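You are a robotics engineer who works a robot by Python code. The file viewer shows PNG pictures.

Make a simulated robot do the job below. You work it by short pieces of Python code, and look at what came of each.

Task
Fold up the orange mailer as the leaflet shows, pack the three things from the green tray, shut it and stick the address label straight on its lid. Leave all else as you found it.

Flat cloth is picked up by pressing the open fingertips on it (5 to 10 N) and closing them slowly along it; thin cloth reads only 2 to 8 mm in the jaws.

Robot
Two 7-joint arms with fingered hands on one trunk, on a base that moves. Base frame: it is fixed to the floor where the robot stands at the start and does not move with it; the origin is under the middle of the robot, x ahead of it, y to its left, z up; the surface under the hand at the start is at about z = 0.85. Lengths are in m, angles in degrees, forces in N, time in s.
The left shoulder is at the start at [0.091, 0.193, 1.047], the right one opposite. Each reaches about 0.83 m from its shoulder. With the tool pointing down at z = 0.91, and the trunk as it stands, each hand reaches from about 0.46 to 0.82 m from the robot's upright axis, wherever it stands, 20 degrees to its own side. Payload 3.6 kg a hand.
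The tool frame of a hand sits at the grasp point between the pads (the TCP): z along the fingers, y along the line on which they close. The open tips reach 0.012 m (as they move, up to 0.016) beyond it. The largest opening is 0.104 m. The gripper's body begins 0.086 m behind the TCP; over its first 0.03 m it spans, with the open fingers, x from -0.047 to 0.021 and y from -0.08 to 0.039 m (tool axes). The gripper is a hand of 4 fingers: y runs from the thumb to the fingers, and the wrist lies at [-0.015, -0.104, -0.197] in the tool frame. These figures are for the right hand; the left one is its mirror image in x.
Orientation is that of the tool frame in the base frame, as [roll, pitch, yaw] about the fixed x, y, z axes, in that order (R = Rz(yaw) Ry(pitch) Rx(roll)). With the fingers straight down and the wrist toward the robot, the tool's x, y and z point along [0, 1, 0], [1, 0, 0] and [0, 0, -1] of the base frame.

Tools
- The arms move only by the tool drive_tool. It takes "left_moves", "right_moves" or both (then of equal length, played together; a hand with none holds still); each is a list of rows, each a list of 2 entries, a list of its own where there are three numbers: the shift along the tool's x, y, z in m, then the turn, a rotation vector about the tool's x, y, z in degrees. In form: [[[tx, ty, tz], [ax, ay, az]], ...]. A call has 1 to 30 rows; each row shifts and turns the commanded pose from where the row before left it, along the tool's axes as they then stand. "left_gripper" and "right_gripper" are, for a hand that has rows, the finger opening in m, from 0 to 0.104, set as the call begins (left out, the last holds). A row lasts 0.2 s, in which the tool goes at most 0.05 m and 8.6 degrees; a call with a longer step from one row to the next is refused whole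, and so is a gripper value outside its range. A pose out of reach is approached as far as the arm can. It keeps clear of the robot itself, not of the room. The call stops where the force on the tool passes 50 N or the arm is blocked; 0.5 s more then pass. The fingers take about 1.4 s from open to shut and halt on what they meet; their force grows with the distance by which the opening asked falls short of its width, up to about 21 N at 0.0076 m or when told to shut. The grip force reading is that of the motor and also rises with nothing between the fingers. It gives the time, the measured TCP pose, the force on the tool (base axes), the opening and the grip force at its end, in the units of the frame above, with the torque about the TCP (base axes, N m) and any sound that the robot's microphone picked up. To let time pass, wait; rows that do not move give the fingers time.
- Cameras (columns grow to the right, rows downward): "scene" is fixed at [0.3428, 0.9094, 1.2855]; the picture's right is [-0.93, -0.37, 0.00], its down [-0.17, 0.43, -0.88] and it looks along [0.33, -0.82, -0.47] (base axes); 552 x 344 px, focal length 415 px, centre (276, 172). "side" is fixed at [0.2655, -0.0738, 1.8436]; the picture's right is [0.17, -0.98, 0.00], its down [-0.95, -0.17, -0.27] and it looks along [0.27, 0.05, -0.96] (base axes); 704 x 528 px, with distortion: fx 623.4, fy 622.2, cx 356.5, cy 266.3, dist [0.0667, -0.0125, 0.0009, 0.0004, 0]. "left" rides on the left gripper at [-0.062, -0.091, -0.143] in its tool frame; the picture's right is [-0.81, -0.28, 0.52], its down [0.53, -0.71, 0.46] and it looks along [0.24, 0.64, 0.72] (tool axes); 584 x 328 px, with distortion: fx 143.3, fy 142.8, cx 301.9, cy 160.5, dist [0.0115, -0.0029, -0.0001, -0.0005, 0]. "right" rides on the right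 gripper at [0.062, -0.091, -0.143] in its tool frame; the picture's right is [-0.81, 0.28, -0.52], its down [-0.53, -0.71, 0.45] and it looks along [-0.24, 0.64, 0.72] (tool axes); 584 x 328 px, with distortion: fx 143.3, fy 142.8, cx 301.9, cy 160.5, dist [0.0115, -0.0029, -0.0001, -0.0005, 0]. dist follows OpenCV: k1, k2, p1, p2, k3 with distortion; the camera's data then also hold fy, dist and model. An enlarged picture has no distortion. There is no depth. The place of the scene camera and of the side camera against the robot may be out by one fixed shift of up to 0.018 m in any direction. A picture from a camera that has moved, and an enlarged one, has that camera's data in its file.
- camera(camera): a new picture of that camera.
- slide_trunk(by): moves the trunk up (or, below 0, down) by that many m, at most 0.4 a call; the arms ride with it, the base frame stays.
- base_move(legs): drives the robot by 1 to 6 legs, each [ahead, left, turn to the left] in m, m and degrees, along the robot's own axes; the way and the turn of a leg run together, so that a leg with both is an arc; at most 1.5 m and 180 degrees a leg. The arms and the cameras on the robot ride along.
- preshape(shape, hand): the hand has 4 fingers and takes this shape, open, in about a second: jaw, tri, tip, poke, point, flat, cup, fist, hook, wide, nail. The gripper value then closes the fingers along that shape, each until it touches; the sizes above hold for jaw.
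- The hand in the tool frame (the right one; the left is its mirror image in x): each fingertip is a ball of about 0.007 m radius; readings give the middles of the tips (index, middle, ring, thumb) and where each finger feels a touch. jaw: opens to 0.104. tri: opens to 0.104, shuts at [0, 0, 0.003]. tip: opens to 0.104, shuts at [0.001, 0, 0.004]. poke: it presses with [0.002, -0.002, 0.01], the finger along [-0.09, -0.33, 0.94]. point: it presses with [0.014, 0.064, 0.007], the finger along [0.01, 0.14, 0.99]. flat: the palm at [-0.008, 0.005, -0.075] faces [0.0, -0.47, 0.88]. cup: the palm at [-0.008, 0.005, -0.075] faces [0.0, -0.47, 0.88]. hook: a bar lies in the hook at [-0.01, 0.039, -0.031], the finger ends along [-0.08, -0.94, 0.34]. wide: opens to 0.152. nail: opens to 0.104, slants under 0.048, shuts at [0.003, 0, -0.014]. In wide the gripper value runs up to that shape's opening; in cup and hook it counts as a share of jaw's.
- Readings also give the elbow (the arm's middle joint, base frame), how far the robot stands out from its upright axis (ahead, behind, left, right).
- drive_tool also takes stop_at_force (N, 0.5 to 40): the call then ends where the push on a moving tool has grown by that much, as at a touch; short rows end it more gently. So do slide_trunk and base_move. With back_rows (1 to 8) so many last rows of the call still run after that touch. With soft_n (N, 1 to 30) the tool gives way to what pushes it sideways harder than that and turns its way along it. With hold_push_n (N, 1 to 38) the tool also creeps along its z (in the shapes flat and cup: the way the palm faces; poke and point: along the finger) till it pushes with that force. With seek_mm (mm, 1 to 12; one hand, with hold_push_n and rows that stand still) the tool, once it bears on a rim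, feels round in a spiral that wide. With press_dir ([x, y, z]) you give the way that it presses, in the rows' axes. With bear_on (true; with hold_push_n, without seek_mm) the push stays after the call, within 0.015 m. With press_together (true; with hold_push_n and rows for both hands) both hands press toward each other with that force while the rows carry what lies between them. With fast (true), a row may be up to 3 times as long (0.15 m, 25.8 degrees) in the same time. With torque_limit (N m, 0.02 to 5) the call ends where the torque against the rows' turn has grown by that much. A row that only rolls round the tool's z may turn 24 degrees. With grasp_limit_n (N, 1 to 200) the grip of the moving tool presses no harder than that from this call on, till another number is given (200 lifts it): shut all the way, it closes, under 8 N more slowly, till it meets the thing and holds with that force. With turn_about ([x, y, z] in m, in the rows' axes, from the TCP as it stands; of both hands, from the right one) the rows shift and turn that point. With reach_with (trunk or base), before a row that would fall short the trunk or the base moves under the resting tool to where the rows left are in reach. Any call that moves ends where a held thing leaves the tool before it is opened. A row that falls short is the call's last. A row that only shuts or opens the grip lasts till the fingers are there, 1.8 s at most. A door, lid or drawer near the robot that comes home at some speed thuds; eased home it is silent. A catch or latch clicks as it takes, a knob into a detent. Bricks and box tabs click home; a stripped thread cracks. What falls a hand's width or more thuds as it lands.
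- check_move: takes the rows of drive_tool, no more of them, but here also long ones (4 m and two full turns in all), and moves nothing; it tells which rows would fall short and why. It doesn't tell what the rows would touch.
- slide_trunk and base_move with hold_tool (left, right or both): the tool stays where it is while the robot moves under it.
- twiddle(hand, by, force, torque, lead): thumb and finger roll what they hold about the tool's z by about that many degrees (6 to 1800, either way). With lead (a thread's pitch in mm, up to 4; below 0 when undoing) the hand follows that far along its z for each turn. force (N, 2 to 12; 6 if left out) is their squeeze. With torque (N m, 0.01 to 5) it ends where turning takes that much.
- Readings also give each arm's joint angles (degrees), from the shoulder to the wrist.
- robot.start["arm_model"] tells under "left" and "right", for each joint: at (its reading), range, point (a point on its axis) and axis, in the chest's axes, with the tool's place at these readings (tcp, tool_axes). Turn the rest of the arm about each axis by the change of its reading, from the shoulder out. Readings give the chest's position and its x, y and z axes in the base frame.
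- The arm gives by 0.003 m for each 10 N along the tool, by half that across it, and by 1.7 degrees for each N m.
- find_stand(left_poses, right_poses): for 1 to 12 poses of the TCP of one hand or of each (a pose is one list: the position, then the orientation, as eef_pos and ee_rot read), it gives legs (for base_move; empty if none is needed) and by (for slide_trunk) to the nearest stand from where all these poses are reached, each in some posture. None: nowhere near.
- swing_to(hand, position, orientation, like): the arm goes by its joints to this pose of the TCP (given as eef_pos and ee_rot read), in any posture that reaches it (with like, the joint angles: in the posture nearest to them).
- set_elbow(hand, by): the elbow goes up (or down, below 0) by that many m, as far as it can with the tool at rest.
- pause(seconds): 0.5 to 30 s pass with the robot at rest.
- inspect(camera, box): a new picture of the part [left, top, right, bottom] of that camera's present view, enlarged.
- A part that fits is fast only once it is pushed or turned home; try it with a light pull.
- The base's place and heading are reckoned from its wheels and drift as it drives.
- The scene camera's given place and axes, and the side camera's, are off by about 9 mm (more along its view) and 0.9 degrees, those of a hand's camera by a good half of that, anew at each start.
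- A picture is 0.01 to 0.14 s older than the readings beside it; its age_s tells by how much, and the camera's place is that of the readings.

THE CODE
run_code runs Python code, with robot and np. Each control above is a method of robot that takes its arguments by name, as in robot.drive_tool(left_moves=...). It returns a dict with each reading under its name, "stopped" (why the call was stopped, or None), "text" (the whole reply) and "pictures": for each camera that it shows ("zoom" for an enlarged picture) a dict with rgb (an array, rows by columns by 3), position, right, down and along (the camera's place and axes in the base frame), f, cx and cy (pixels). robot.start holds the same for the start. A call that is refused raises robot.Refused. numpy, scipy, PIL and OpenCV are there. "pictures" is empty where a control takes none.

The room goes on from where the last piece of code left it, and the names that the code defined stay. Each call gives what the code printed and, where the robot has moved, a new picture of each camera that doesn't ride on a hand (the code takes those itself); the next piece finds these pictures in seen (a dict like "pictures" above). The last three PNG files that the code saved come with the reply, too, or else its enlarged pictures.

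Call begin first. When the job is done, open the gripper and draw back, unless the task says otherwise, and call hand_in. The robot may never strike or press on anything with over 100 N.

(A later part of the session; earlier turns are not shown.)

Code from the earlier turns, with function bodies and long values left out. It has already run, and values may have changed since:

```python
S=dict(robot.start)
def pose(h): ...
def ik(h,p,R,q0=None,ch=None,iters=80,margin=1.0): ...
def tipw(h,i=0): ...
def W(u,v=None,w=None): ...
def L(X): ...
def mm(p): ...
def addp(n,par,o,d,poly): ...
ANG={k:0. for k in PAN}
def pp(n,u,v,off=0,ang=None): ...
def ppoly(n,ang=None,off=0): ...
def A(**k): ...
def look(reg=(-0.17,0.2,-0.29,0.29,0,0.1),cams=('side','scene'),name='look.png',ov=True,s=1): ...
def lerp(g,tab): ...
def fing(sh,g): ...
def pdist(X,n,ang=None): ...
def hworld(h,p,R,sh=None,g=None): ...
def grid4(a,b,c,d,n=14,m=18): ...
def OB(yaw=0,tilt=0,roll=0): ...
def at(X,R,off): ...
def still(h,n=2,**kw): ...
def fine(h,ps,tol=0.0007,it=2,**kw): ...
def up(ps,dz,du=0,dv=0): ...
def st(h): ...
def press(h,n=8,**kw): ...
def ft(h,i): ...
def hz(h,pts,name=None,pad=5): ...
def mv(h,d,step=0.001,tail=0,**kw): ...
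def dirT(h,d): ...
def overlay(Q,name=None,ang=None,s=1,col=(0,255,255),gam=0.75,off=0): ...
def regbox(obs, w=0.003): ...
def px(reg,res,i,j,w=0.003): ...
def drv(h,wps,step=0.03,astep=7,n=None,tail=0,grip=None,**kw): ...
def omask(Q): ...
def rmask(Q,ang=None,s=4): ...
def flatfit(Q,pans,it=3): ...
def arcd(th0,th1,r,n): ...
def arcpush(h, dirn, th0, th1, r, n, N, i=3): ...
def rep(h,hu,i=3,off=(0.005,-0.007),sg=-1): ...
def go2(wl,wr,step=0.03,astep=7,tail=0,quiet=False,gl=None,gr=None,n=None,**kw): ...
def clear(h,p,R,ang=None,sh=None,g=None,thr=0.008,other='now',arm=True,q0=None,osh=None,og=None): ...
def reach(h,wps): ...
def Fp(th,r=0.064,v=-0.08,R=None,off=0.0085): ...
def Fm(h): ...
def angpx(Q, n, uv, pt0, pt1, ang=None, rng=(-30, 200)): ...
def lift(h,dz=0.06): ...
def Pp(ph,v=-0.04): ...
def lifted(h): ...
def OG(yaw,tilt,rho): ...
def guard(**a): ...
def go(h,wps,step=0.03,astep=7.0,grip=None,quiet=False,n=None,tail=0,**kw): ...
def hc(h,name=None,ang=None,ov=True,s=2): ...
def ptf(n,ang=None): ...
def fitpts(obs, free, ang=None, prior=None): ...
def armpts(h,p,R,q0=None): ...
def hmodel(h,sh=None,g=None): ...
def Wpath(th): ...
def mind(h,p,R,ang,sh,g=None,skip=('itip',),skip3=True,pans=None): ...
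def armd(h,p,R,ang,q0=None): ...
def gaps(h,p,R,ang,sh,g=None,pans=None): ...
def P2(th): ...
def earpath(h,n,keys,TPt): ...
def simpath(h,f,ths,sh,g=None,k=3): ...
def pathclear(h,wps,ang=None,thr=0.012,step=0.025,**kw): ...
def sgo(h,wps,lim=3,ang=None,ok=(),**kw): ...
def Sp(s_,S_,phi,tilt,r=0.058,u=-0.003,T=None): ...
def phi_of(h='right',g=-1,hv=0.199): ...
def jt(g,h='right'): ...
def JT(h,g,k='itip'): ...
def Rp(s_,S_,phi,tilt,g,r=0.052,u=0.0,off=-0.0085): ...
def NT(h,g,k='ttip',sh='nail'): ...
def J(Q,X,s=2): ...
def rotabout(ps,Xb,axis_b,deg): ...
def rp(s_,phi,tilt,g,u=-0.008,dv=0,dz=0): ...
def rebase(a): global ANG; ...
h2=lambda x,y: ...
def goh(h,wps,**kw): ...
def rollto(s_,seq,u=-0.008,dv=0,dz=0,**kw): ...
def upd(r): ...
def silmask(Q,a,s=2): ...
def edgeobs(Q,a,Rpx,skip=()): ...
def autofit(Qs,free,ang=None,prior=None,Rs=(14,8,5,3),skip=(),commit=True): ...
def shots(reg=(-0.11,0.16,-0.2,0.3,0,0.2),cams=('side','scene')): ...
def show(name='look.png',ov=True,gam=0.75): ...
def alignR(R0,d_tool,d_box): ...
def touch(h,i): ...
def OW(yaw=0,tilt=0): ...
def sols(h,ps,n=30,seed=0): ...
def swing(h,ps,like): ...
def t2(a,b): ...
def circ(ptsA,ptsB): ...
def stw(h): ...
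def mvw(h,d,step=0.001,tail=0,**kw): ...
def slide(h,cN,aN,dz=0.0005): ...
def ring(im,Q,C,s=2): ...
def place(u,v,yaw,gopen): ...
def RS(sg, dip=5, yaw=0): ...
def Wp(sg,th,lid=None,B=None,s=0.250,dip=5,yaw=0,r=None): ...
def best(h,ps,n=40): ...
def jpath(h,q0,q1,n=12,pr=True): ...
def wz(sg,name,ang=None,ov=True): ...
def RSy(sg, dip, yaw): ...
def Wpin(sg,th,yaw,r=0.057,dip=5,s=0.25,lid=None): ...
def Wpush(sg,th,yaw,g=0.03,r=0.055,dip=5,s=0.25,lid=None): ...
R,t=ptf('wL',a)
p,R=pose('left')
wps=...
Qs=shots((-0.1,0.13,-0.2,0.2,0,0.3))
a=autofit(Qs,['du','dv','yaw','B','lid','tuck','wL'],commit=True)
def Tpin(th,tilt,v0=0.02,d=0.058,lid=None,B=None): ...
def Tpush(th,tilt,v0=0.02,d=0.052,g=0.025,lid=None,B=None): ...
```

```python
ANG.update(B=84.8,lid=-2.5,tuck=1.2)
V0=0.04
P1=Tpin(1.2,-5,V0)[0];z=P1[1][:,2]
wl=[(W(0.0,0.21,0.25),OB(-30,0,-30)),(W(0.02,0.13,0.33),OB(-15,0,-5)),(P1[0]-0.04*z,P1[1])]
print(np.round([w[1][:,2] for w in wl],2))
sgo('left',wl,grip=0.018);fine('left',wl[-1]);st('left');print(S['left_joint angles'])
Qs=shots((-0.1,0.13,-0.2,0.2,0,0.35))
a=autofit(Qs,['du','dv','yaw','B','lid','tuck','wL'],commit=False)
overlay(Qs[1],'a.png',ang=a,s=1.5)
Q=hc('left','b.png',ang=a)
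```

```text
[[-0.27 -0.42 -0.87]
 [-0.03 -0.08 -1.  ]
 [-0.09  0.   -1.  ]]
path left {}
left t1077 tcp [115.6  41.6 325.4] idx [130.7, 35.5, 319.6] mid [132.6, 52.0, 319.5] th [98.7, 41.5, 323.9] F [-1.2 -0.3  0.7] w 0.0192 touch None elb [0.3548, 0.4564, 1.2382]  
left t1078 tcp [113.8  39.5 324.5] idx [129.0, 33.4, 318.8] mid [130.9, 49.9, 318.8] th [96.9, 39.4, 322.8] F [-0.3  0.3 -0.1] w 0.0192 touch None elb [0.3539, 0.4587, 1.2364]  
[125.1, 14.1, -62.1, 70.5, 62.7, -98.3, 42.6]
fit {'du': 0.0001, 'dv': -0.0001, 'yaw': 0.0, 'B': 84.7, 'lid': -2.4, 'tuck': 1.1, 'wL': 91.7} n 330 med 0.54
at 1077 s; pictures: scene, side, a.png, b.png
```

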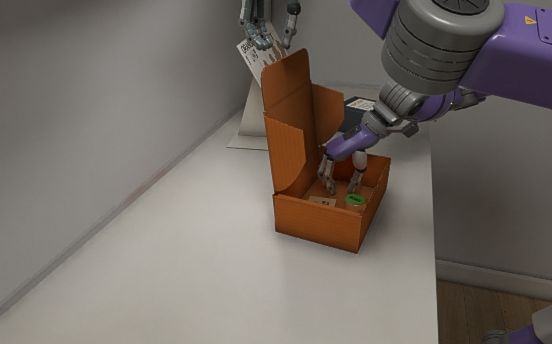

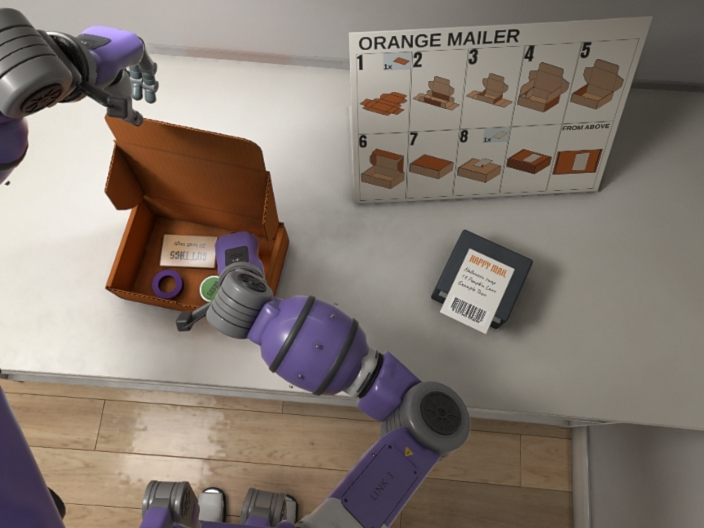

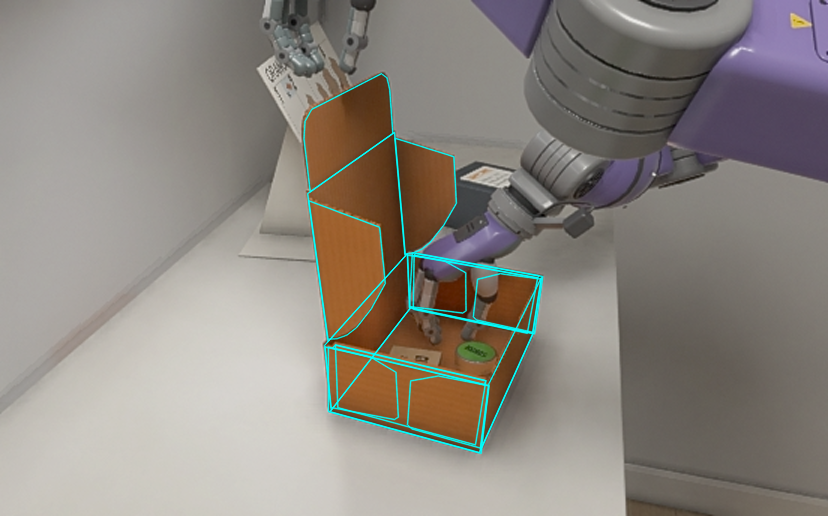

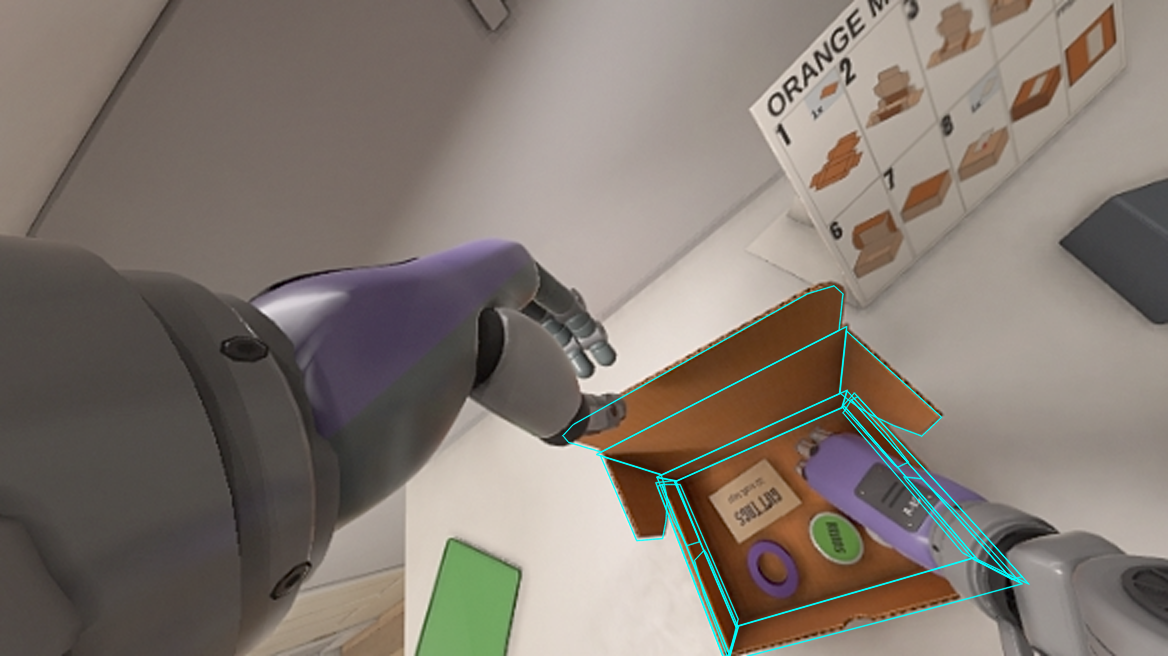

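```python
ANG.update(B=84.7,lid=-2.4,tuck=1.1)
P1=Tpin(1.1,-5,V0)[0]
go('left',[P1],step=0.005,quiet=True);fine('left',P1);st('left')
still('left',4,left_gripper=0.0);st('left');print(S['left_grip_force'])
assert S['left_touch'] is not None
for th,tl,ld in ((8,12,1),(18,24,3),(30,33,3)):
    ps,an=Tpin(th,tl,V0,lid=ld,B=85)
    drv('left',[ps],step=0.003,astep=2.5,tail=1);print('   tgt',np.round(L(ps[0])*1000,1),S['left_moment'],S['left_joint angles'],S['right_wrist_force'])
    if S['stopped'] or np.linalg.norm(S['left_wrist_force'])>20:break
Qs=shots((-0.1,0.13,-0.2,0.2,0,0.35))
a=autofit(Qs,['du','dv','yaw','B','lid','tuck','wL'],ang=an,commit=False)
overlay(Qs[1],'a.png',ang=a,s=1.5)
R,t=ptf('tuck',a)
for i in range(4): print(np.round((L(tipw('left',i))-t)@R*1000,1))
```

```text
left t1081 tcp [111.6  40.8 285.5] idx [126.8, 34.6, 279.7] mid [128.7, 51.1, 279.6] th [94.7, 40.7, 283.9] F [ 0.6  0.1 -1.3] w 0.0192 touch None elb [0.3538, 0.4731, 1.213]  
left t1083 tcp [110.6  40.7 283.9] idx [113.9, 38.2, 281.1] mid [115.8, 51.4, 280.5] th [102.7, 40.4, 282.6] F [ 0.7 -2.8  0.9] w 0.0002 touch [[-0.002, -0.0004, 0.0029], [0.0112, 0.0, 0.0032], [0.0278, 0.0003, -0.0007], [-0.0003, -0.0033, 0.0016]] elb [0.3557, 0.4726, 1.2072]  
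20.7
left t1086 tcp [ 89.2  40.9 286.5] idx [94.9, 34.2, 283.9] mid [95.9, 53.0, 283.9] th [83.2, 40.6, 283.5] F [-0.9  1.4 -0.5] w 0.0002 touch [[-0.0064, 0.0009, 0.0036], [0.0109, 0.0008, 0.0037], [0.0285, 0.0009, 0.0007], [-0.0008, -0.0023, 0.003]] elb [0.3375, 0.5185, 1.1849]  
   tgt [ 88.3  40.  285.8] [-0.04, 0.03, -0.14] [115.4, 26.0, -64.6, 101.8, 48.7, -92.4, 58.6] [-1.6, -2.4, 25.8]
left t1088 tcp [ 68.5  40.7 287.1] idx [74.2, 35.1, 286.3] mid [75.6, 52.8, 285.9] th [63.3, 40.4, 282.9] F [-0.2  2.2  1.9] w 0.0 touch [[-0.0056, 0.0008, 0.0024], [0.0114, 0.0007, 0.0013], [0.028, 0.0014, -0.0011], [0.0005, -0.0014, 0.0044]] elb [0.321, 0.5431, 1.1714]  
   tgt [ 70.5  40.  283.8] [0.06, 0.1, -0.16] [113.1, 31.4, -67.2, 116.5, 37.2, -90.4, 67.3] [0.7, -3.4, 25.7]
left t1089 tcp [ 58.2  38.7 283.3] idx [65.4, 36.9, 282.7] mid [65.2, 49.5, 283.5] th [54.2, 39.2, 278.5] F [-1.7  2.5 11.8] w 0.0 touch [[-0.0009, 0.0019, 0.0022], [0.0109, 0.0037, 0.0021], [0.0293, 0.0029, -0.0006], [0.0009, -0.0026, 0.0033]] elb [0.318, 0.5551, 1.155]  
   tgt [ 58.7  40.  279. ] [0.13, 0.06, -0.21] [109.9, 33.7, -69.8, 124.5, 24.8, -90.1, 72.4] [-0.7, -1.3, 24.2]
fit {'du': 0.0001, 'dv': 0.0004, 'yaw': -0.0, 'B': 89.2, 'lid': 2.9, 'tuck': 10.7, 'wL': 91.9} n 251 med 0.48
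[357.5  36.6  -6.3]
[358.3  49.2  -6.3]
[361.2  67.5  -6.6]
[355.9  38.9   5.6]
at 1089 s; pictures: scene, side, a.png
```

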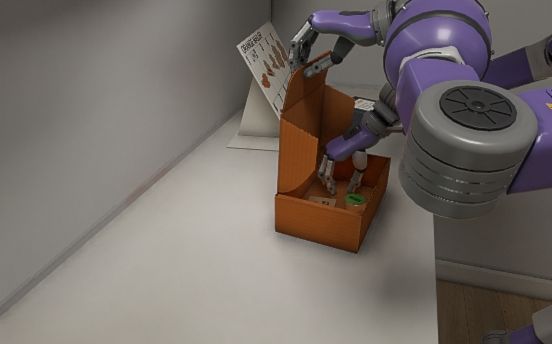

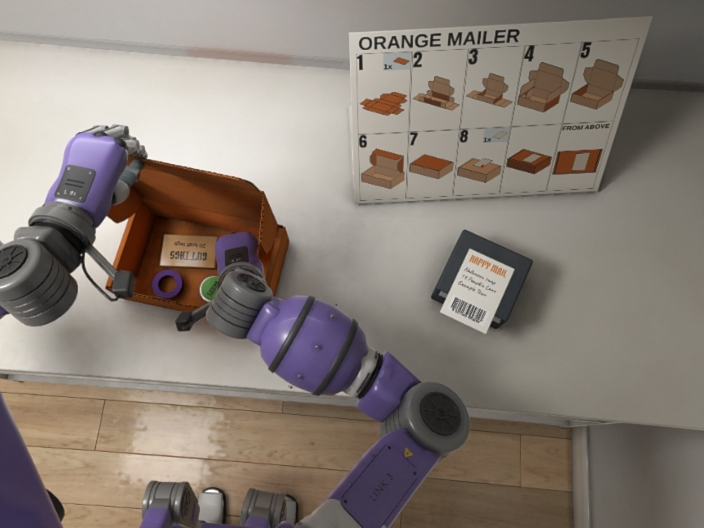

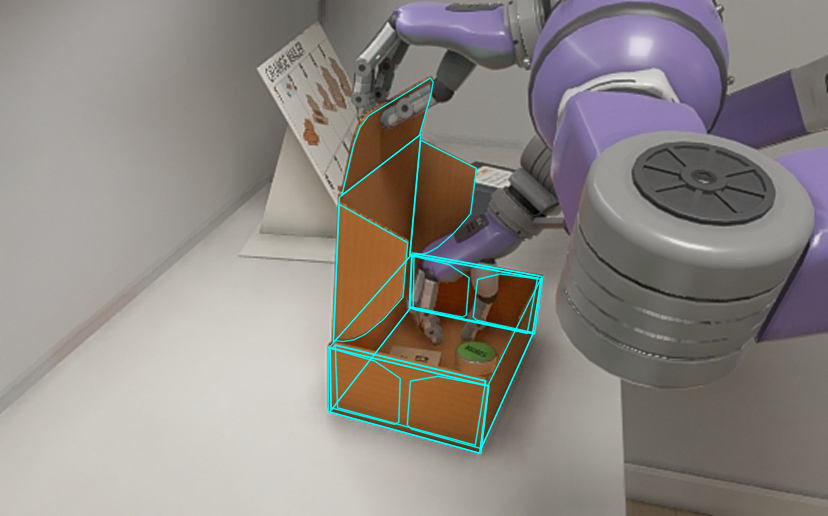

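```python
for th,tl,ld in ((38,38,3),(48,42,1.5)):
    ps,an=Tpin(th,tl,V0,lid=ld,B=85.5)
    drv('left',[ps],step=0.002,astep=2,tail=1);print('   tgt',np.round(L(ps[0])*1000,1),S['left_moment'],S['left_joint angles'],S['right_wrist_force'])
    if S['stopped'] or np.linalg.norm(S['left_wrist_force'])>22:break
Qs=shots((-0.1,0.13,-0.2,0.2,0,0.35))
a=autofit(Qs,['du','dv','yaw','B','lid','tuck','wL'],ang=an,commit=False)
overlay(Qs[1],'a.png',ang=a,s=1.5)
R,t=ptf('tuck',a)
for i in range(4): print(np.round((L(tipw('left',i))-t)@R*1000,1))
```

```text
left t1091 tcp [ 49.7  40.9 273.9] idx [55.9, 38.8, 273.6] mid [57.0, 51.9, 274.1] th [46.1, 41.4, 268.8] F [-1.5  2.3 11.3] w 0.0 touch [[-0.0024, 0.0009, 0.0034], [0.0109, 0.0008, 0.0027], [0.0287, 0.0011, -0.001], [0.0016, -0.0022, 0.0021]] elb [0.3123, 0.561, 1.1473]  
   tgt [ 49.3  40.  274.3] [0.09, -0.02, -0.16] [109.2, 35.7, -73.3, 129.4, 17.3, -89.8, 76.2] [-0.2, -2.8, 27.1]
left t1093 tcp [ 46.1  38.8 267.1] idx [52.4, 34.2, 267.7] mid [51.9, 50.1, 268.2] th [41.9, 38.3, 260.5] F [-0.6  2.6  8.3] w 0.0001 touch [[-0.0052, 0.0016, 0.0037], [0.0116, 0.0006, 0.0035], [0.0274, 0.0003, -0.001], [0.0003, -0.0034, 0.0013]] elb [0.3085, 0.5676, 1.1307]  
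   tgt [ 46.5  40.  268.4] [0.09, -0.07, -0.12] [107.2, 36.0, -75.5, 131.5, 10.5, -90.5, 77.9] [-0.5, -1.1, 24.0]
fit {'du': 0.0004, 'dv': 0.0004, 'yaw': -0.2, 'B': 85.1, 'lid': 3.3, 'tuck': 46.9, 'wL': 37.5} n 277 med 0.42
[354.7  34.1  -6. ]
[355.4  50.   -6. ]
[360.   66.5  -6.1]
[357.2  38.3   6.5]
at 1093 s; pictures: scene, side, a.png
```

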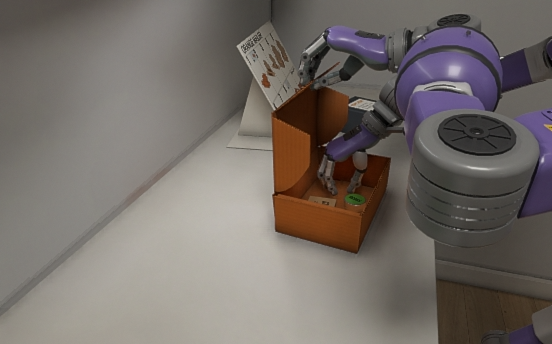

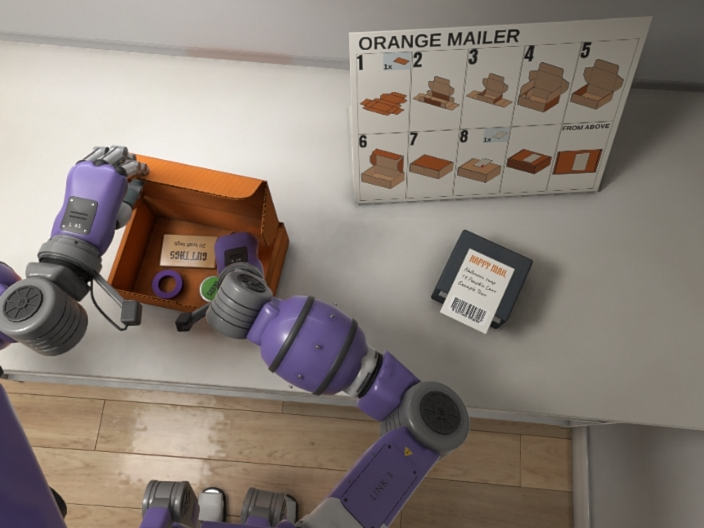

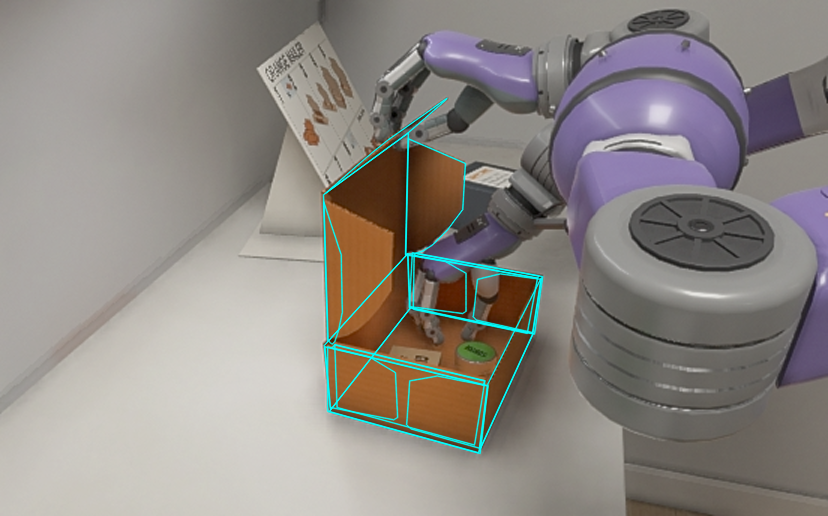

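```python
for th,tl,ld,gl in ((60,47,1.5,200),(72,50,2,9),(83,50,3,7),(92,50,3,6)):
    ps,an=Tpin(th,tl,V0,d=0.056,lid=ld,B=85.3)
    print(clear('left',*ps,ang=an,g=0.003))
    drv('left',[ps],step=0.003,astep=2,tail=1,grasp_limit_n=gl);print('   tgt',np.round(L(ps[0])*1000,1),S['left_moment'],S['left_joint angles'],S['right_wrist_force'],S['left_grip_force'])
    if S['stopped'] or np.linalg.norm(S['left_wrist_force'])>18:break
Qs=shots((-0.1,0.13,-0.2,0.2,0,0.3))
a=autofit(Qs,['du','dv','yaw','B','lid','tuck'],ang=an,commit=False)
overlay(Qs[1],'a.png',ang=a,s=1.5)
R,t=ptf('tuck',a)
for i in range(4): print(np.round((L(tipw('left',i))-t)@R*1000,1))
```

```text
tuck:itip -0
left t1094 tcp [ 42.3  41.8 256.3] idx [48.1, 34.0, 256.6] mid [48.4, 54.2, 258.0] th [38.6, 41.3, 249.4] F [-0.8  1.7  7.3] w 0.0001 touch [[-0.0074, 0.0016, 0.0049], [0.0117, 0.0008, 0.0054], [0.0269, 0.0008, 0.0004], [0.0002, -0.0027, 0.0012]] elb [0.3029, 0.5665, 1.1197]  
   tgt [ 41.2  40.  257.8] [0.02, -0.1, -0.04] [104.0, 37.1, -78.5, 133.8, 0.9, -90.0, 80.2] [0.4, -2.6, 25.2] 20.8
tuck:itip -1
left t1096 tcp [ 34.6  40.4 246.5] idx [41.3, 34.3, 248.6] mid [41.6, 51.5, 248.8] th [31.5, 40.5, 237.8] F [-1.8  3.7  5.4] w 0.0001 touch [[-0.0068, 0.0008, 0.0053], [0.012, 0.0021, 0.0067], None, [0.0009, -0.0041, -0.0017]] elb [0.2985, 0.5685, 1.1051]  
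   tgt [ 34.2  40.  246.8] [0.04, -0.11, -0.03] [101.4, 37.4, -81.0, 135.6, -6.7, -90.7, 81.7] [-0.1, -1.8, 24.0] 9.5
tuck:t3 -3
left t1098 tcp [ 28.3  40.9 237.4] idx [35.0, 34.8, 239.5] mid [35.5, 52.5, 240.7] th [24.5, 40.7, 226.7] F [-0.9  3.3  9.1] w 0.0008 touch [[-0.0063, 0.0026, 0.0058], [0.0146, 0.0051, 0.0111], None, [0.0001, -0.0087, -0.0059]] elb [0.2951, 0.5723, 1.1027]  
   tgt [ 28.7  40.  235.6] [0.11, -0.29, -0.01] [99.7, 38.0, -83.2, 136.3, -10.0, -90.5, 82.6] [0.2, -3.3, 25.6] 7.2
tuck:t3 -5
left t1099 tcp [ 26.9  40.1 227.2] idx [34.5, 35.7, 230.4] mid [35.4, 51.2, 231.2] th [21.6, 39.2, 214.8] F [0.  4.8 8.3] w 0.001 touch [[-0.0065, 0.0035, 0.0078], [0.0153, 0.0069, 0.0114], None, [-0.0011, -0.01, -0.0019]] elb [0.2914, 0.5706, 1.0946]  
   tgt [ 28.   40.  226.8] [0.2, -0.35, 0.09] [98.2, 37.8, -83.9, 135.8, -11.9, -90.4, 83.2] [-0.3, -3.5, 25.7] 5.8
fit {'du': 0.0003, 'dv': 0.0005, 'yaw': -0.1, 'B': 84.7, 'lid': 3.9, 'tuck': 93.2} n 252 med 0.5
[352.3  35.4  -7.2]
[351.5  50.9  -8. ]
[355.5  67.9  -9.6]
[365.7  38.9   7.9]
at 1099 s; pictures: scene, side, a.png
```

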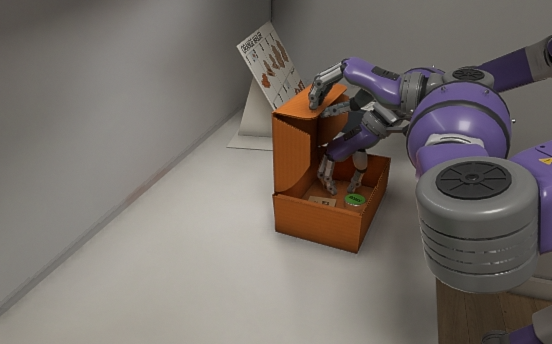

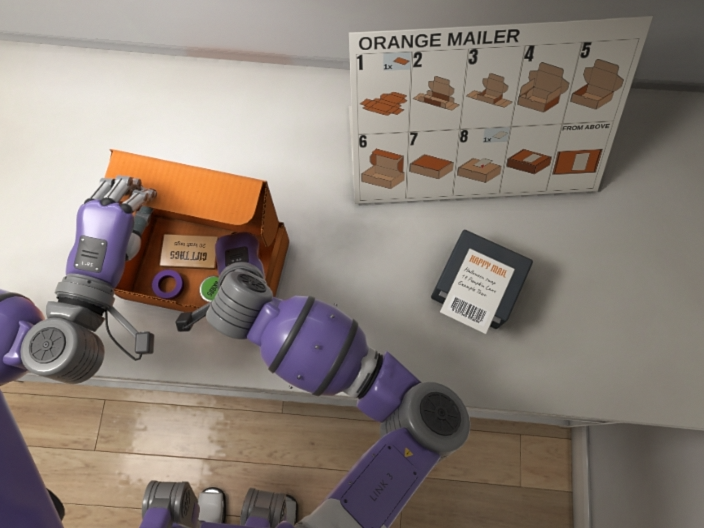

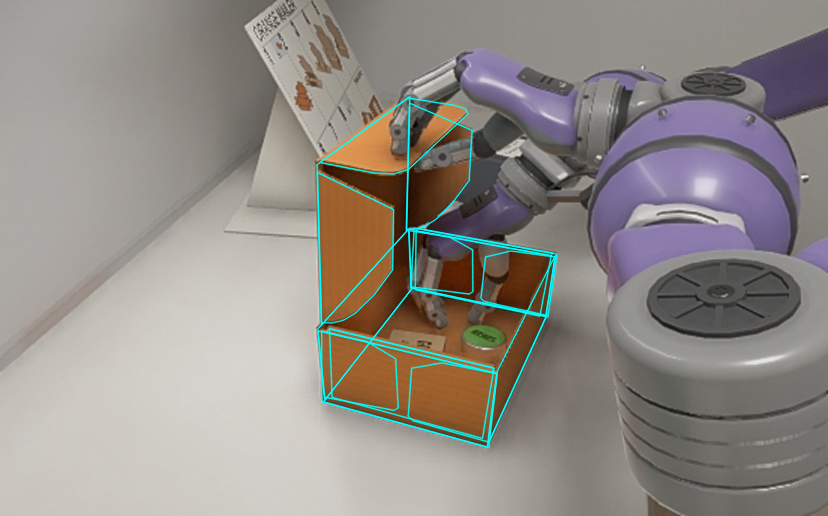

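```python
wps=[Tpin(th,tl,V0,d=0.057,lid=ld,B=85)[0] for th,tl,ld in ((80,50,2),(68,48,1),(56,46,-0.5))]
drv('left',wps,step=0.004,astep=2,tail=2)
still('left',4,left_gripper=0.03,grasp_limit_n=200);st('left')
p,R=pose('left');goh('left',[(p-0.04*R[:,2],R)],step=0.01)
goh('left',[(W(-0.03,0.12,0.33),OB(-20,25))])
Qs=shots((-0.1,0.13,-0.2,0.2,0,0.3))
a=autofit(Qs,['du','dv','yaw','F','B','lid','tuck'],ang=A(tuck=56,lid=-1),commit=False)
overlay(Qs[1],'a.png',ang=a,s=1.5);overlay(Qs[0],'b.png',ang=a)
```

```text
left t1102 tcp [ 52.   38.2 255.4] idx [59.6, 32.4, 255.6] mid [60.1, 49.2, 257.2] th [48.9, 37.4, 247.8] F [-0.9  2.1  1.1] w 0.0 touch [[-0.0057, 0.0017, 0.0061], [0.0123, 0.0023, 0.0052], None, [0.0, -0.0028, 0.0008]] elb [0.3036, 0.5648, 1.1217]  
left t1104 tcp [ 51.6  38.8 256.2] idx [70.1, 31.9, 268.2] mid [70.0, 49.6, 268.5] th [37.3, 38.9, 237.4] F [ 1.1 -0.5 -0.1] w 0.0302 touch None elb [0.303, 0.5621, 1.1249]  
left t1106 tcp [ 25.1  38.3 284.5] idx [43.6, 31.5, 296.5] mid [43.5, 49.2, 296.8] th [10.8, 38.5, 265.7] F [-0.3 -1.4  0. ] w 0.0302 touch None elb [0.3067, 0.5661, 1.1399]  
left t1107 tcp [-30.7 120.3 331.5] idx [-12.7, 106.6, 336.3] mid [-6.7, 123.2, 336.7] th [-49.3, 127.3, 318.8] F [-1.2 -0.  -0.4] w 0.0302 touch None elb [0.1982, 0.6622, 1.1903]  
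fit {'du': 0.0002, 'dv': 0.0003, 'yaw': -0.1, 'F': 89.6, 'B': 84.6, 'lid': -1.4, 'tuck': 61.7} n 327 med 0.39
at 1107 s; pictures: scene, side, a.png, b.png
```

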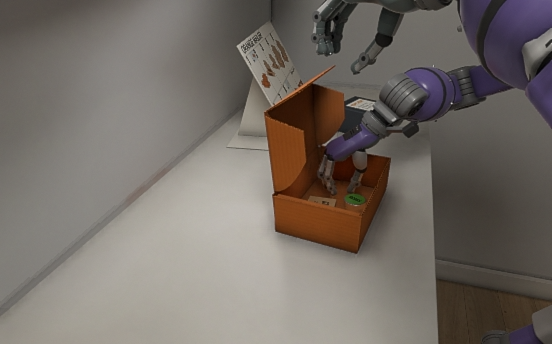

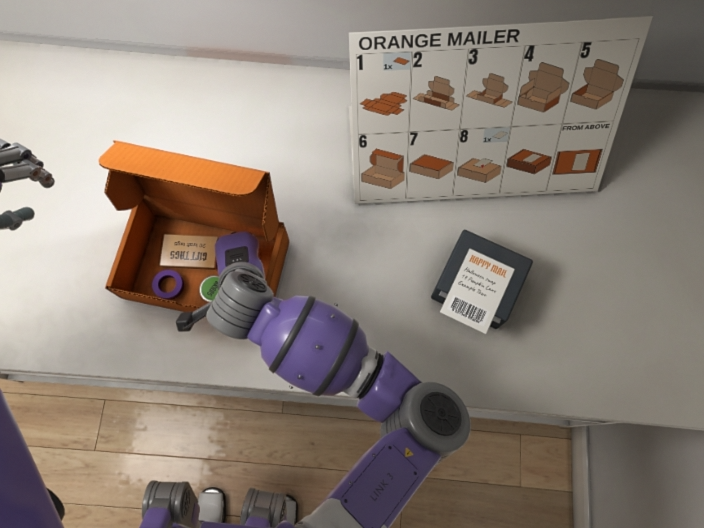

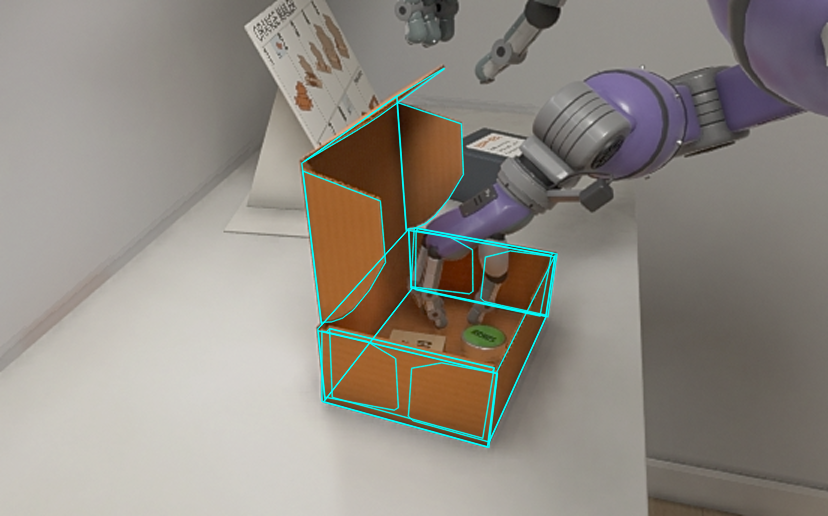

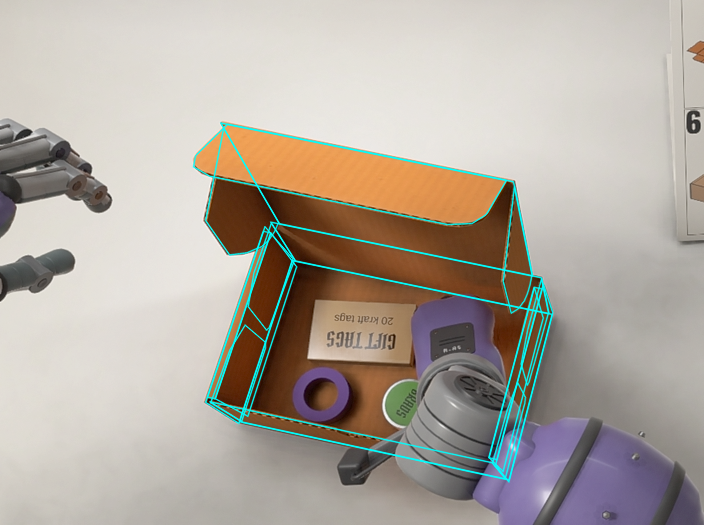

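```python
rebase(a)
mv('right',[0,0,0.006],step=0.001,tail=1);lift('right',0.03)
goh('right',[(W(-0.03,-0.055,0.12),OB(25)),(W(-0.06,-0.05,0.2),OB(20))])
def Cp(al,th,d,tilt,g=0.055,v0=0.0,B=85,yaw=0):
    a=A(B=B,lid=180-al-B,tuck=th)
    return at(pp('tuck',0.2999+d,v0,-0.0084,a),OB(yaw,tilt),[0,-(0.007+g/2),0.003]),a
def fgap(ps,an,g,h='right'):
    X=L(ps[0]+ps[1]@np.array([0.006,0.007+g/2,0.004]));R,t=ptf('lid',an);y=(X-t)@R;return round((0.2999-y[0])*1000,1),round((-y[2]-0.0084)*1000,1)
q=[120,20,-80,90,60,-80,50]
CP=[(96.7,62,0.057,5),(88,67,0.056,8),(78,73,0.055,10),(66,74,0.053,13),(55,75,0.052,15),(45,75,0.051,17),(35,75,0.05,20),(28,77,0.049,20),(28,90,0.047,20),(28,101,0.046,20),(23,101,0.046,22)]
for c in CP:
    ps,an=Cp(*c);q,e,P=ik('right',*ps,q)
    tip=pp('tuck',0.3685,0,0,an)
    print(c,np.round(L(ps[0])*1000),np.round(q),round(e,4),'f',fgap(ps,an,0.055),'tip',np.round(tip*1000)[[0,2]],clear('right',*ps,ang=an,g=0.055,q0=q,other=None))
ps,an=Cp(28,90,0.047,20)
for tilt,rho in ((0,-5),(15,-5),(25,-3)):
    BS=at(np.array([0.0895,0.0,0.052]),OG(-90,tilt,rho),[-0.004,0,0.003])
    qq,e,P=ik('left',*BS,[104,21,-80,56,111,-72,-68]);print(tilt,rho,np.round(qq),round(e,4),clear('left',*BS,ang=an,g=0.05,q0=qq,other=ps,og=0.055),{k:round(v*1000,1) for k,v in gaps('left',*BS,an,'jaw',0.05).items() if v<0.006})
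```

```text
{'c': array([0.4967, 0.2216, 0.85  ]), 'a': -2.398558092504498} {'base': 0.0, 'F': 89.6, 'B': 84.6, 'lid': -1.4, 'tuck': 61.7, 'eFL': 90.0, 'eBL': 90.0, 'SL': 90.0, 'TL': 90.0, 'IL': 90.0, 'wL': 92.2, 'eFR': 90.0, 'eBR': 90.0, 'SR': 90.0, 'TR': 90.0, 'IR': 90.0, 'wR': 84.0, 'pitch': 0.0}
right t1109 tcp [  3.6 -59.   13.5] idx [16.9, -46.5, 10.6] mid [24.1, -61.3, 10.4] th [-11.8, -65.5, 11.5] F [ 0.4  0.8 13.3] w 0.0234 touch [None, [-0.0069, 0.0156, 0.0115], None, [0.0054, -0.0195, 0.0119]] elb [0.3002, -0.1583, 1.0145]  
right t1110 tcp [  4.9 -59.3  36.6] idx [17.7, -46.7, 32.9] mid [25.4, -61.7, 33.5] th [-12.6, -67.4, 33.9] F [ 0.7 -0.7  0.4] w 0.0199 touch None elb [0.3083, -0.1565, 1.0216]  
right t1112 tcp [-62.3 -49.6 200. ] idx [-48.4, -38.2, 196.4] mid [-42.1, -53.8, 196.9] th [-79.5, -56.1, 197.4] F [-0.6 -0.7 -0.2] w 0.0199 touch None elb [0.3636, -0.1338, 1.1255]  
(96.7, 62, 0.057, 5) [ 92.  -0. 269.] [126.  20. -78.  93.  57. -95.  74.] 0.0001 f (np.float64(-47.2), np.float64(13.0)) tip [ 44. 263.] tuck:ttip 0
(88, 67, 0.056, 8) [ 62.  -0. 261.] [125.  22. -79. 103.  55. -98.  81.] 0.0 f (np.float64(-35.8), np.float64(12.0)) tip [ 13. 249.] tuck:ttip 0
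(78, 73, 0.055, 10) [ 31.  -0. 244.] [ 124.   23.  -80.  112.   53. -101.   88.] 0.0 f (np.float64(-20.7), np.float64(10.4)) tip [-17. 228.] tuck:ttip 0
(66, 74, 0.053, 13) [  1.   0. 224.] [ 122.   23.  -83.  121.   49. -105.   95.] 0.0 f (np.float64(-8.5), np.float64(10.5)) tip [-46. 202.] tuck:ttip 1
(55, 75, 0.052, 15) [-22.  -0. 200.] [ 120.   22.  -86.  126.   45. -108.  101.] 0.0 f (np.float64(3.0), np.float64(8.0)) tip [-67. 174.] lid:itip 8, tuck:ttip 1
(45, 75, 0.051, 17) [-39.  -0. 176.] [ 118.   21.  -90.  130.   40. -111.  106.] 0.0 f (np.float64(12.0), np.float64(4.9)) tip [-82. 147.] lid:itip 5, tuck:ttip 1
(35, 75, 0.05, 20) [-52.   0. 150.] [ 116.   19.  -95.  133.   33. -114.  111.] 0.0 f (np.float64(19.4), np.float64(1.4)) tip [-92. 117.] lid:itip 1, tuck:ttip 1
(28, 77, 0.049, 20) [-56.   0. 129.] [ 114.   18.  -98.  133.   30. -114.  113.] 0.0 f (np.float64(27.7), np.float64(-3.7)) tip [-94.  94.] lid:itip -4, tuck:ttip 1
(28, 90, 0.047, 20) [-47.   0. 123.] [ 113.   19.  -99.  132.   29. -111.  112.] 0.0 f (np.float64(38.5), np.float64(-4.8)) tip [-81.  85.] lid:itip -5, tuck:ttip 1
(28, 101, 0.046, 20) [-39.   0. 119.] [ 113.   20. -100.  130.   28. -110.  111.] 0.0002 f (np.float64(47.5), np.float64(-4.6)) tip [-69.  80.] lid:itip -5, tuck:ttip 1
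(23, 101, 0.046, 22) [-42.  -0. 106.] [ 112.   19. -103.  130.   24. -111.  113.] 0.0 f (np.float64(50.1), np.float64(-7.1)) tip [-69.  67.] F:ttip 8, lid:itip -7, tuck:ttip 1
0 -5 [106.   9. -80.  42. 113. -76. -69.] 0.0 B:i2 -3, lid:i2 -2 {np.str_('ttip'): np.float64(4.4), np.str_('i3'): np.float64(-2.9), np.str_('itip'): np.float64(-1.6), np.str_('t2'): np.float64(3.4), np.str_('i2'): np.float64(-3.0), np.str_('t3'): np.float64(3.4)}
15 -5 [100.  13. -73.  41. 121. -75. -77.] 0.0 B:i2 -3, lid:i2 -2 {np.str_('ttip'): np.float64(4.4), np.str_('i3'): np.float64(-2.7), np.str_('itip'): np.float64(-1.6), np.str_('t2'): np.float64(3.2), np.str_('i2'): np.float64(-2.7), np.str_('t3'): np.float64(3.4)}
25 -3 [ 96.  15. -68.  41. 127. -75. -85.] 0.0001 B:i3 -3, lid:i3 -2 {np.str_('ttip'): np.float64(4.8), np.str_('i3'): np.float64(-3.3), np.str_('itip'): np.float64(-2.1), np.str_('t1'): np.float64(3.3), np.str_('t2'): np.float64(2.4), np.str_('i2'): np.float64(-1.0), np.str_('t3'): np.float64(3.2)}
at 1112 s; pictures: scene, side
```

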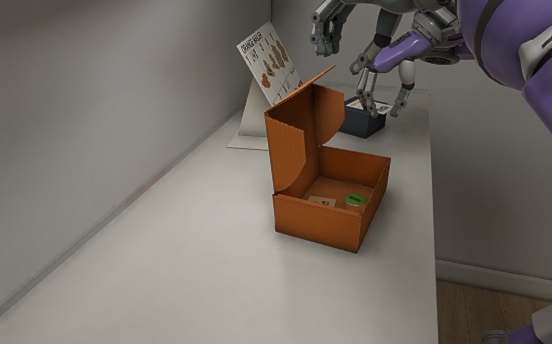

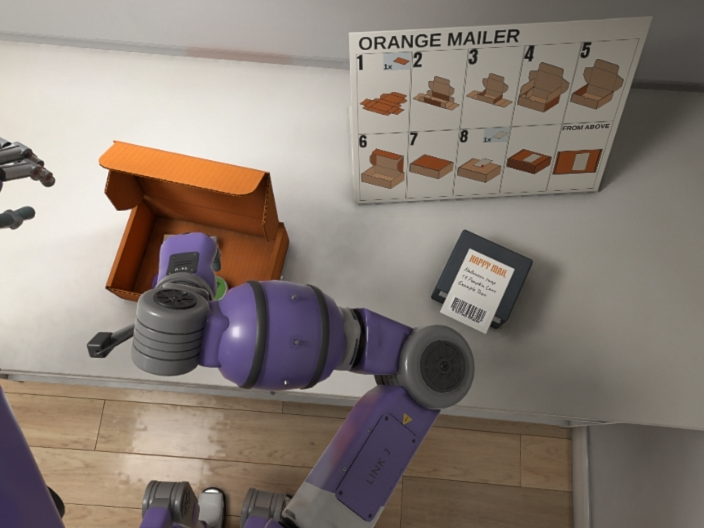

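```python
def Cp(al,th,d,rho,g=0.06,v0=0.0,B=85,yaw=25):
    a=A(B=B,lid=180-al-B,tuck=th)
    return at(pp('tuck',0.2999+d,v0,-0.0084,a),OG(yaw,0,rho),[0,-(0.007+g/2),0.003]),a
def fg(ps,an,g=0.06):
    G=gaps('right',*ps,an,'jaw',g,pans=['lid','tuck']);return {str(k):round(float(v)*1000,1) for k,v in G.items() if v<0.006}
q=[120,20,-80,90,60,-80,50]
CP=[(96.7,62,0.057,8),(88,67,0.056,10),(78,73,0.055,12),(66,74,0.053,15),(55,75,0.052,18),(45,75,0.051,21),(35,75,0.05,24),(28,77,0.049,27),(28,90,0.047,27),(28,100,0.046,27),(23,100,0.046,29)]
for c in CP:
    ps,an=Cp(*c);q,e,P=ik('right',*ps,q)
    tip=pp('tuck',0.3685,0,0,an)
    print(c,np.round(L(ps[0])*1000),np.round(q),round(e,4),np.round(P[5],2),fg(ps,an),'tip',np.round(tip*1000)[[0,2]],clear('right',*ps,ang=an,g=0.06,q0=q,other=None))
ps,an=Cp(28,90,0.047,27)
for yw,rho in ((-90,-10),(-86,-10),(-94,-10)):
    BS=at(np.array([0.0905,0.0,0.052]),OG(yw,10,rho),[-0.003,0,0.003])
    qq,e,P=ik('left',*BS,[104,21,-80,56,111,-72,-68]);print(yw,rho,np.round(qq),round(e,4),clear('left',*BS,ang=an,g=0.07,q0=qq,other=ps,og=0.06),{str(k):round(float(v)*1000,1) for k,v in gaps('left',*BS,an,'jaw',0.07).items() if v<0.006})
```

```text
(96.7, 62, 0.057, 8) [ 91.  16. 271.] [124.  25. -76.  96.  61. -81.  51.] 0.0 [0.47 0.18 1.3 ] {'ttip': 0.1, 't3': 4.6} tip [ 44. 263.] tuck:ttip 0
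(88, 67, 0.056, 10) [ 61.  16. 262.] [123.  27. -77. 105.  58. -83.  58.] 0.0 [0.43 0.18 1.29] {'ttip': 0.3, 't3': 5.9} tip [ 13. 249.] tuck:ttip 0
(78, 73, 0.055, 12) [ 30.  16. 245.] [122.  28. -79. 114.  54. -86.  65.] 0.0 [0.4  0.18 1.27] {'ttip': 0.5} tip [-17. 228.] tuck:ttip 0
(66, 74, 0.053, 15) [ -0.  16. 225.] [121.  28. -81. 123.  48. -89.  72.] 0.0 [0.36 0.19 1.24] {'ttip': 0.6} tip [-46. 202.] tuck:ttip 1
(55, 75, 0.052, 18) [-24.  16. 201.] [119.  28. -85. 130.  41. -93.  78.] 0.0 [0.33 0.19 1.21] {'ttip': 0.7, 'itip': 4.8} tip [-67. 174.] lid:itip 5, tuck:ttip 1
(45, 75, 0.051, 21) [-41.  16. 178.] [116.  26. -89. 134.  33. -96.  83.] 0.0 [0.3  0.19 1.18] {'ttip': 0.7, 'i3': 5.2, 'itip': 2.8} tip [-82. 147.] lid:itip 3, tuck:ttip 1
(35, 75, 0.05, 24) [-54.  16. 152.] [114.  25. -95. 137.  25. -99.  86.] 0.0 [0.28 0.19 1.15] {'ttip': 0.8, 'i3': 3.1, 'itip': 0.1} tip [-92. 117.] lid:itip 0, tuck:ttip 1
(28, 77, 0.049, 27) [-59.  16. 132.] [ 112.   23. -100.  138.   17. -101.   89.] 0.0 [0.27 0.19 1.12] {'ttip': 0.8, 'i3': 1.2, 'itip': -2.2, 'mtip': 4.0} tip [-94.  94.] lid:itip -2, tuck:ttip 1
(28, 90, 0.047, 27) [-50.  16. 126.] [ 111.   24. -101.  136.   16.  -99.   88.] 0.0 [0.28 0.19 1.11] {'ttip': 0.8, 'i3': 0.0, 'itip': -3.3, 'mtip': 2.9} tip [-81.  85.] lid:itip -3, tuck:ttip 1
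(28, 100, 0.046, 27) [-43.  16. 122.] [ 111.   25. -101.  135.   15.  -97.   88.] 0.0002 [0.28 0.19 1.11] {'ttip': 0.8, 'i3': 0.2, 'itip': -3.1, 'mtip': 3.1} tip [-70.  80.] lid:itip -3, tuck:ttip 1
(23, 100, 0.046, 29) [-45.  16. 110.] [ 110.   24. -104.  135.   10.  -99.   89.] 0.0 [0.28 0.19 1.09] {'ttip': 0.8, 'i3': -1.6, 'itip': -5.1, 'i2': 5.5, 'mtip': 0.9} tip [-70.  67.] lid:itip -5, tuck:ttip 1
-90 -10 [104.   5. -75.  27. 120. -82. -78.] 0.0001 B:i3 -1, lid:i2 -0 {'ttip': 3.8, 'i3': -1.1, 'itip': -1.0, 't2': 4.7, 'i2': -1.1, 't3': 4.1}
-86 -10 [103.  10. -76.  37. 119. -77. -70.] 0.0001 B:ttip 1, lid:i2 2 {'ttip': 0.8, 'i3': 1.5, 'itip': 1.8, 't2': 1.4, 'i2': 1.5, 't3': 1.0}
-94 -10 [106.  -3. -75.   8. 121. -90. -89.] 0.0034 IK3, B:itip -4, lid:i2 -3 {'i3': -3.8, 'itip': -3.9, 'i2': -3.6}
at 1112 s; pictures: none, as the robot has not moved
```

```python
LW=(W(0.10,0.26,0.17),OG(-86,10,-5))
sgo('left',[(W(0.0,0.25,0.28),OB(-50,10)),LW],grip=0.07);print(S['left_joint angles'])
Qs=shots((-0.1,0.13,-0.2,0.2,0,0.3))
a=autofit(Qs,['du','dv','yaw','B','lid','tuck'],commit=True)
ps0,an=Cp(96.7,62,0.057,8)
sgo('right',[(W(-0.06,-0.01,0.29),OB(25,5)),up(ps0,0.04,du=-0.04),up(ps0,0.015,du=0.008)],grip=0.06)
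fine('right',up(ps0,0.012,du=0.008));st('right');print(S['right_joint angles'])
Qs=shots((-0.1,0.13,-0.2,0.2,0,0.32));overlay(Qs[1],'a.png',s=1.5)
```

```text
path left {'IK': 0}
Traceback (most recent call last):
  File "code222", line 2, in <module>
    sgo('left',[(W(0.0,0.25,0.28),OB(-50,10)),LW],grip=0.07);print(S['left_joint angles'])
    ~~~^^^^^^^^^^^^^^^^^^^^^^^^^^^^^^^^^^^^^^^^^^^^^^^^^^^^^
  File "code85", line 17, in sgo
    if bad: raise Exception('PATH %s'%bad)
            ^^^^^^^^^^^^^^^^^^^^^^^^^^^^^^
Exception: PATH {'IK': 0}
at 1112 s; pictures: none, as the robot has not moved
```

```python
BS=at(np.array([0.0905,0.0,0.052]),OG(-86,10,-10),[-0.003,0,0.003])
for nm,ps in (('w1',(W(0.0,0.25,0.28),OB(-50,10))),('LW',LW),('w2',(W(0.07,0.24,0.17),OG(-70,10,0))),('w3',(W(0.115,0.17,0.13),OG(-70,10,-3))),('w4',(W(0.11,0.08,0.10),OG(-80,10,-5))),('w5',(W(0.105,0.0,0.07),OG(-86,10,-7))),('BS',BS)):
    qq,e,P=ik('left',*ps,[104,21,-80,56,111,-72,-68]);print(nm,np.round(qq),round(e,4),np.round(P[5],2))
print(S['chest position'])
```

```text
w1 [120.  67. -70.  94. 115. -70. -28.] 0.0 [0.44 0.59 1.31]
LW [ 116.   26.  -71.   18.  118. -104.  -91.] 0.0182 [0.61 0.61 1.2 ]
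w2 [109.  49. -71.  65. 121. -77. -64.] 0.0001 [0.55 0.59 1.2 ]
w3 [108.  34. -73.  53. 118. -74. -63.] 0.0001 [0.6  0.52 1.16]
w4 [106.  23. -74.  48. 119. -75. -67.] 0.0001 [0.62 0.43 1.13]
w5 [104.  10. -75.  38. 119. -76. -71.] 0.0 [0.63 0.35 1.09]
BS [103.  10. -76.  37. 119. -77. -70.] 0.0001 [0.63 0.35 1.08]
[0.0505, 0.1908, 1.1885]
at 1112 s; pictures: none, as the robot has not moved
```

```python
LW=(W(0.07,0.25,0.17),OG(-70,10,0))
sgo('left',[(W(0.0,0.25,0.28),OB(-50,10)),LW],grip=0.07);print(S['left_joint angles'])
Qs=shots((-0.1,0.13,-0.2,0.2,0,0.3))
a=autofit(Qs,['du','dv','yaw','B','lid','tuck'],commit=True)
ps0,an=Cp(96.7,62,0.057,8)
sgo('right',[(W(-0.06,-0.01,0.29),OB(25,5)),up(ps0,0.04,du=-0.04),up(ps0,0.015,du=0.008)],grip=0.06)
fine('right',up(ps0,0.012,du=0.008));st('right');print(S['right_joint angles'])
Qs=shots((-0.1,0.13,-0.2,0.2,0,0.32));overlay(Qs[1],'a.png',s=1.5)
```

```text
path left {}
left t1115 tcp [ 71.8 249.1 170.7] idx [80.4, 207.6, 174.3] mid [96.4, 213.5, 174.0] th [57.6, 288.8, 160.3] F [-0.1 -0.6 -1.4] w 0.0706 touch None elb [0.269, 0.6082, 1.1359]  
[103.1, 46.7, -59.0, 63.0, 113.6, -82.2, -63.0]
fit {'du': -0.0, 'dv': -0.0001, 'yaw': -0.0, 'B': 85.4, 'lid': -2.6, 'tuck': 61.7} n 210 med 0.35
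{'c': array([0.4967, 0.2215, 0.85  ]), 'a': -2.4063585920474906} {'base': 0.0, 'F': 89.6, 'B': 85.4, 'lid': -2.6, 'tuck': 61.7, 'eFL': 90.0, 'eBL': 90.0, 'SL': 90.0, 'TL': 90.0, 'IL': 90.0, 'wL': 92.2, 'eFR': 90.0, 'eBR': 90.0, 'SR': 90.0, 'TR': 90.0, 'IR': 90.0, 'wR': 84.0, 'pitch': 0.0}
path right {}
right t1118 tcp [100.7  14.  287.6] idx [131.2, 35.7, 287.9] mid [139.5, 20.1, 288.7] th [65.2, -2.4, 279.4] F [ 0.1 -0.5  0.1] w 0.0614 touch None elb [0.3868, -0.0704, 1.2104]  
right t1119 tcp [ 98.2  17.3 280.6] idx [128.6, 39.0, 281.1] mid [136.9, 23.5, 281.9] th [62.8, 0.9, 272.1] F [ 0.5 -0.4  0.7] w 0.0614 touch None elb [0.3878, -0.0705, 1.2027]  
[120.3, 22.2, -68.4, 93.1, 57.9, -85.7, 46.4]
at 1119 s; pictures: scene, side, a.png
```

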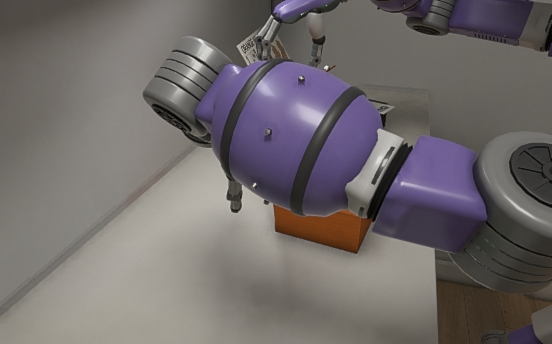

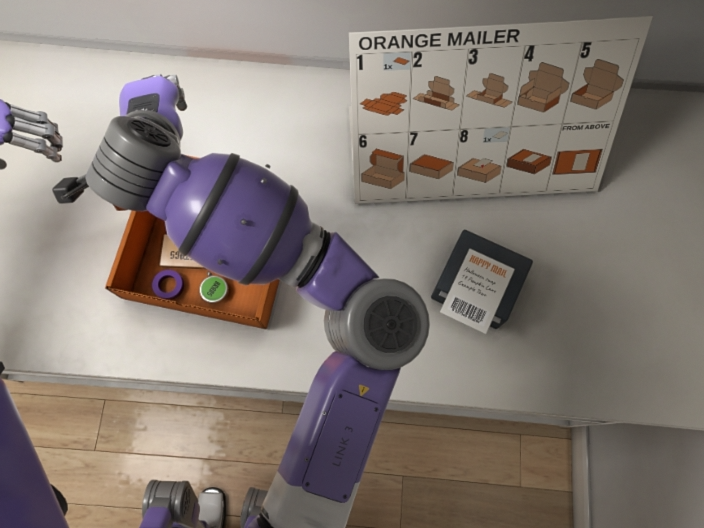

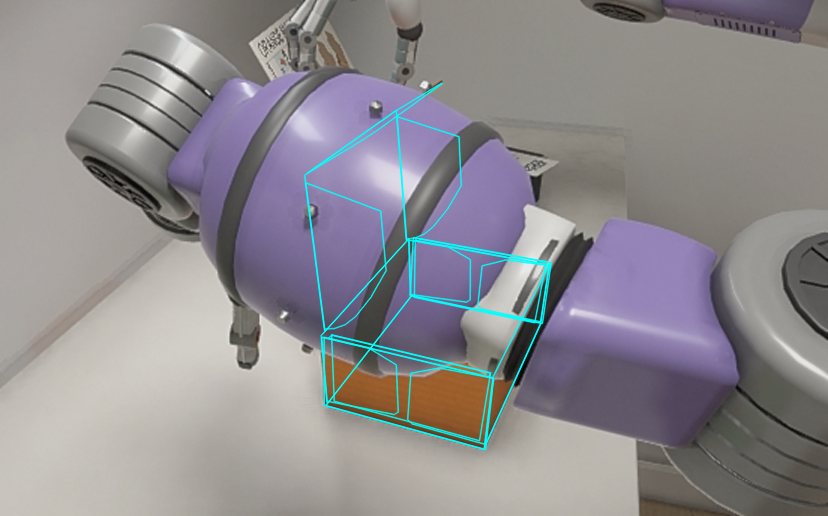

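```python
ANG.update(B=84.6,lid=-1.4)
Q=hc('left','a.png');Q=hc('right','b.png')
```

```text
at 1119 s; pictures: a.png, b.png
```

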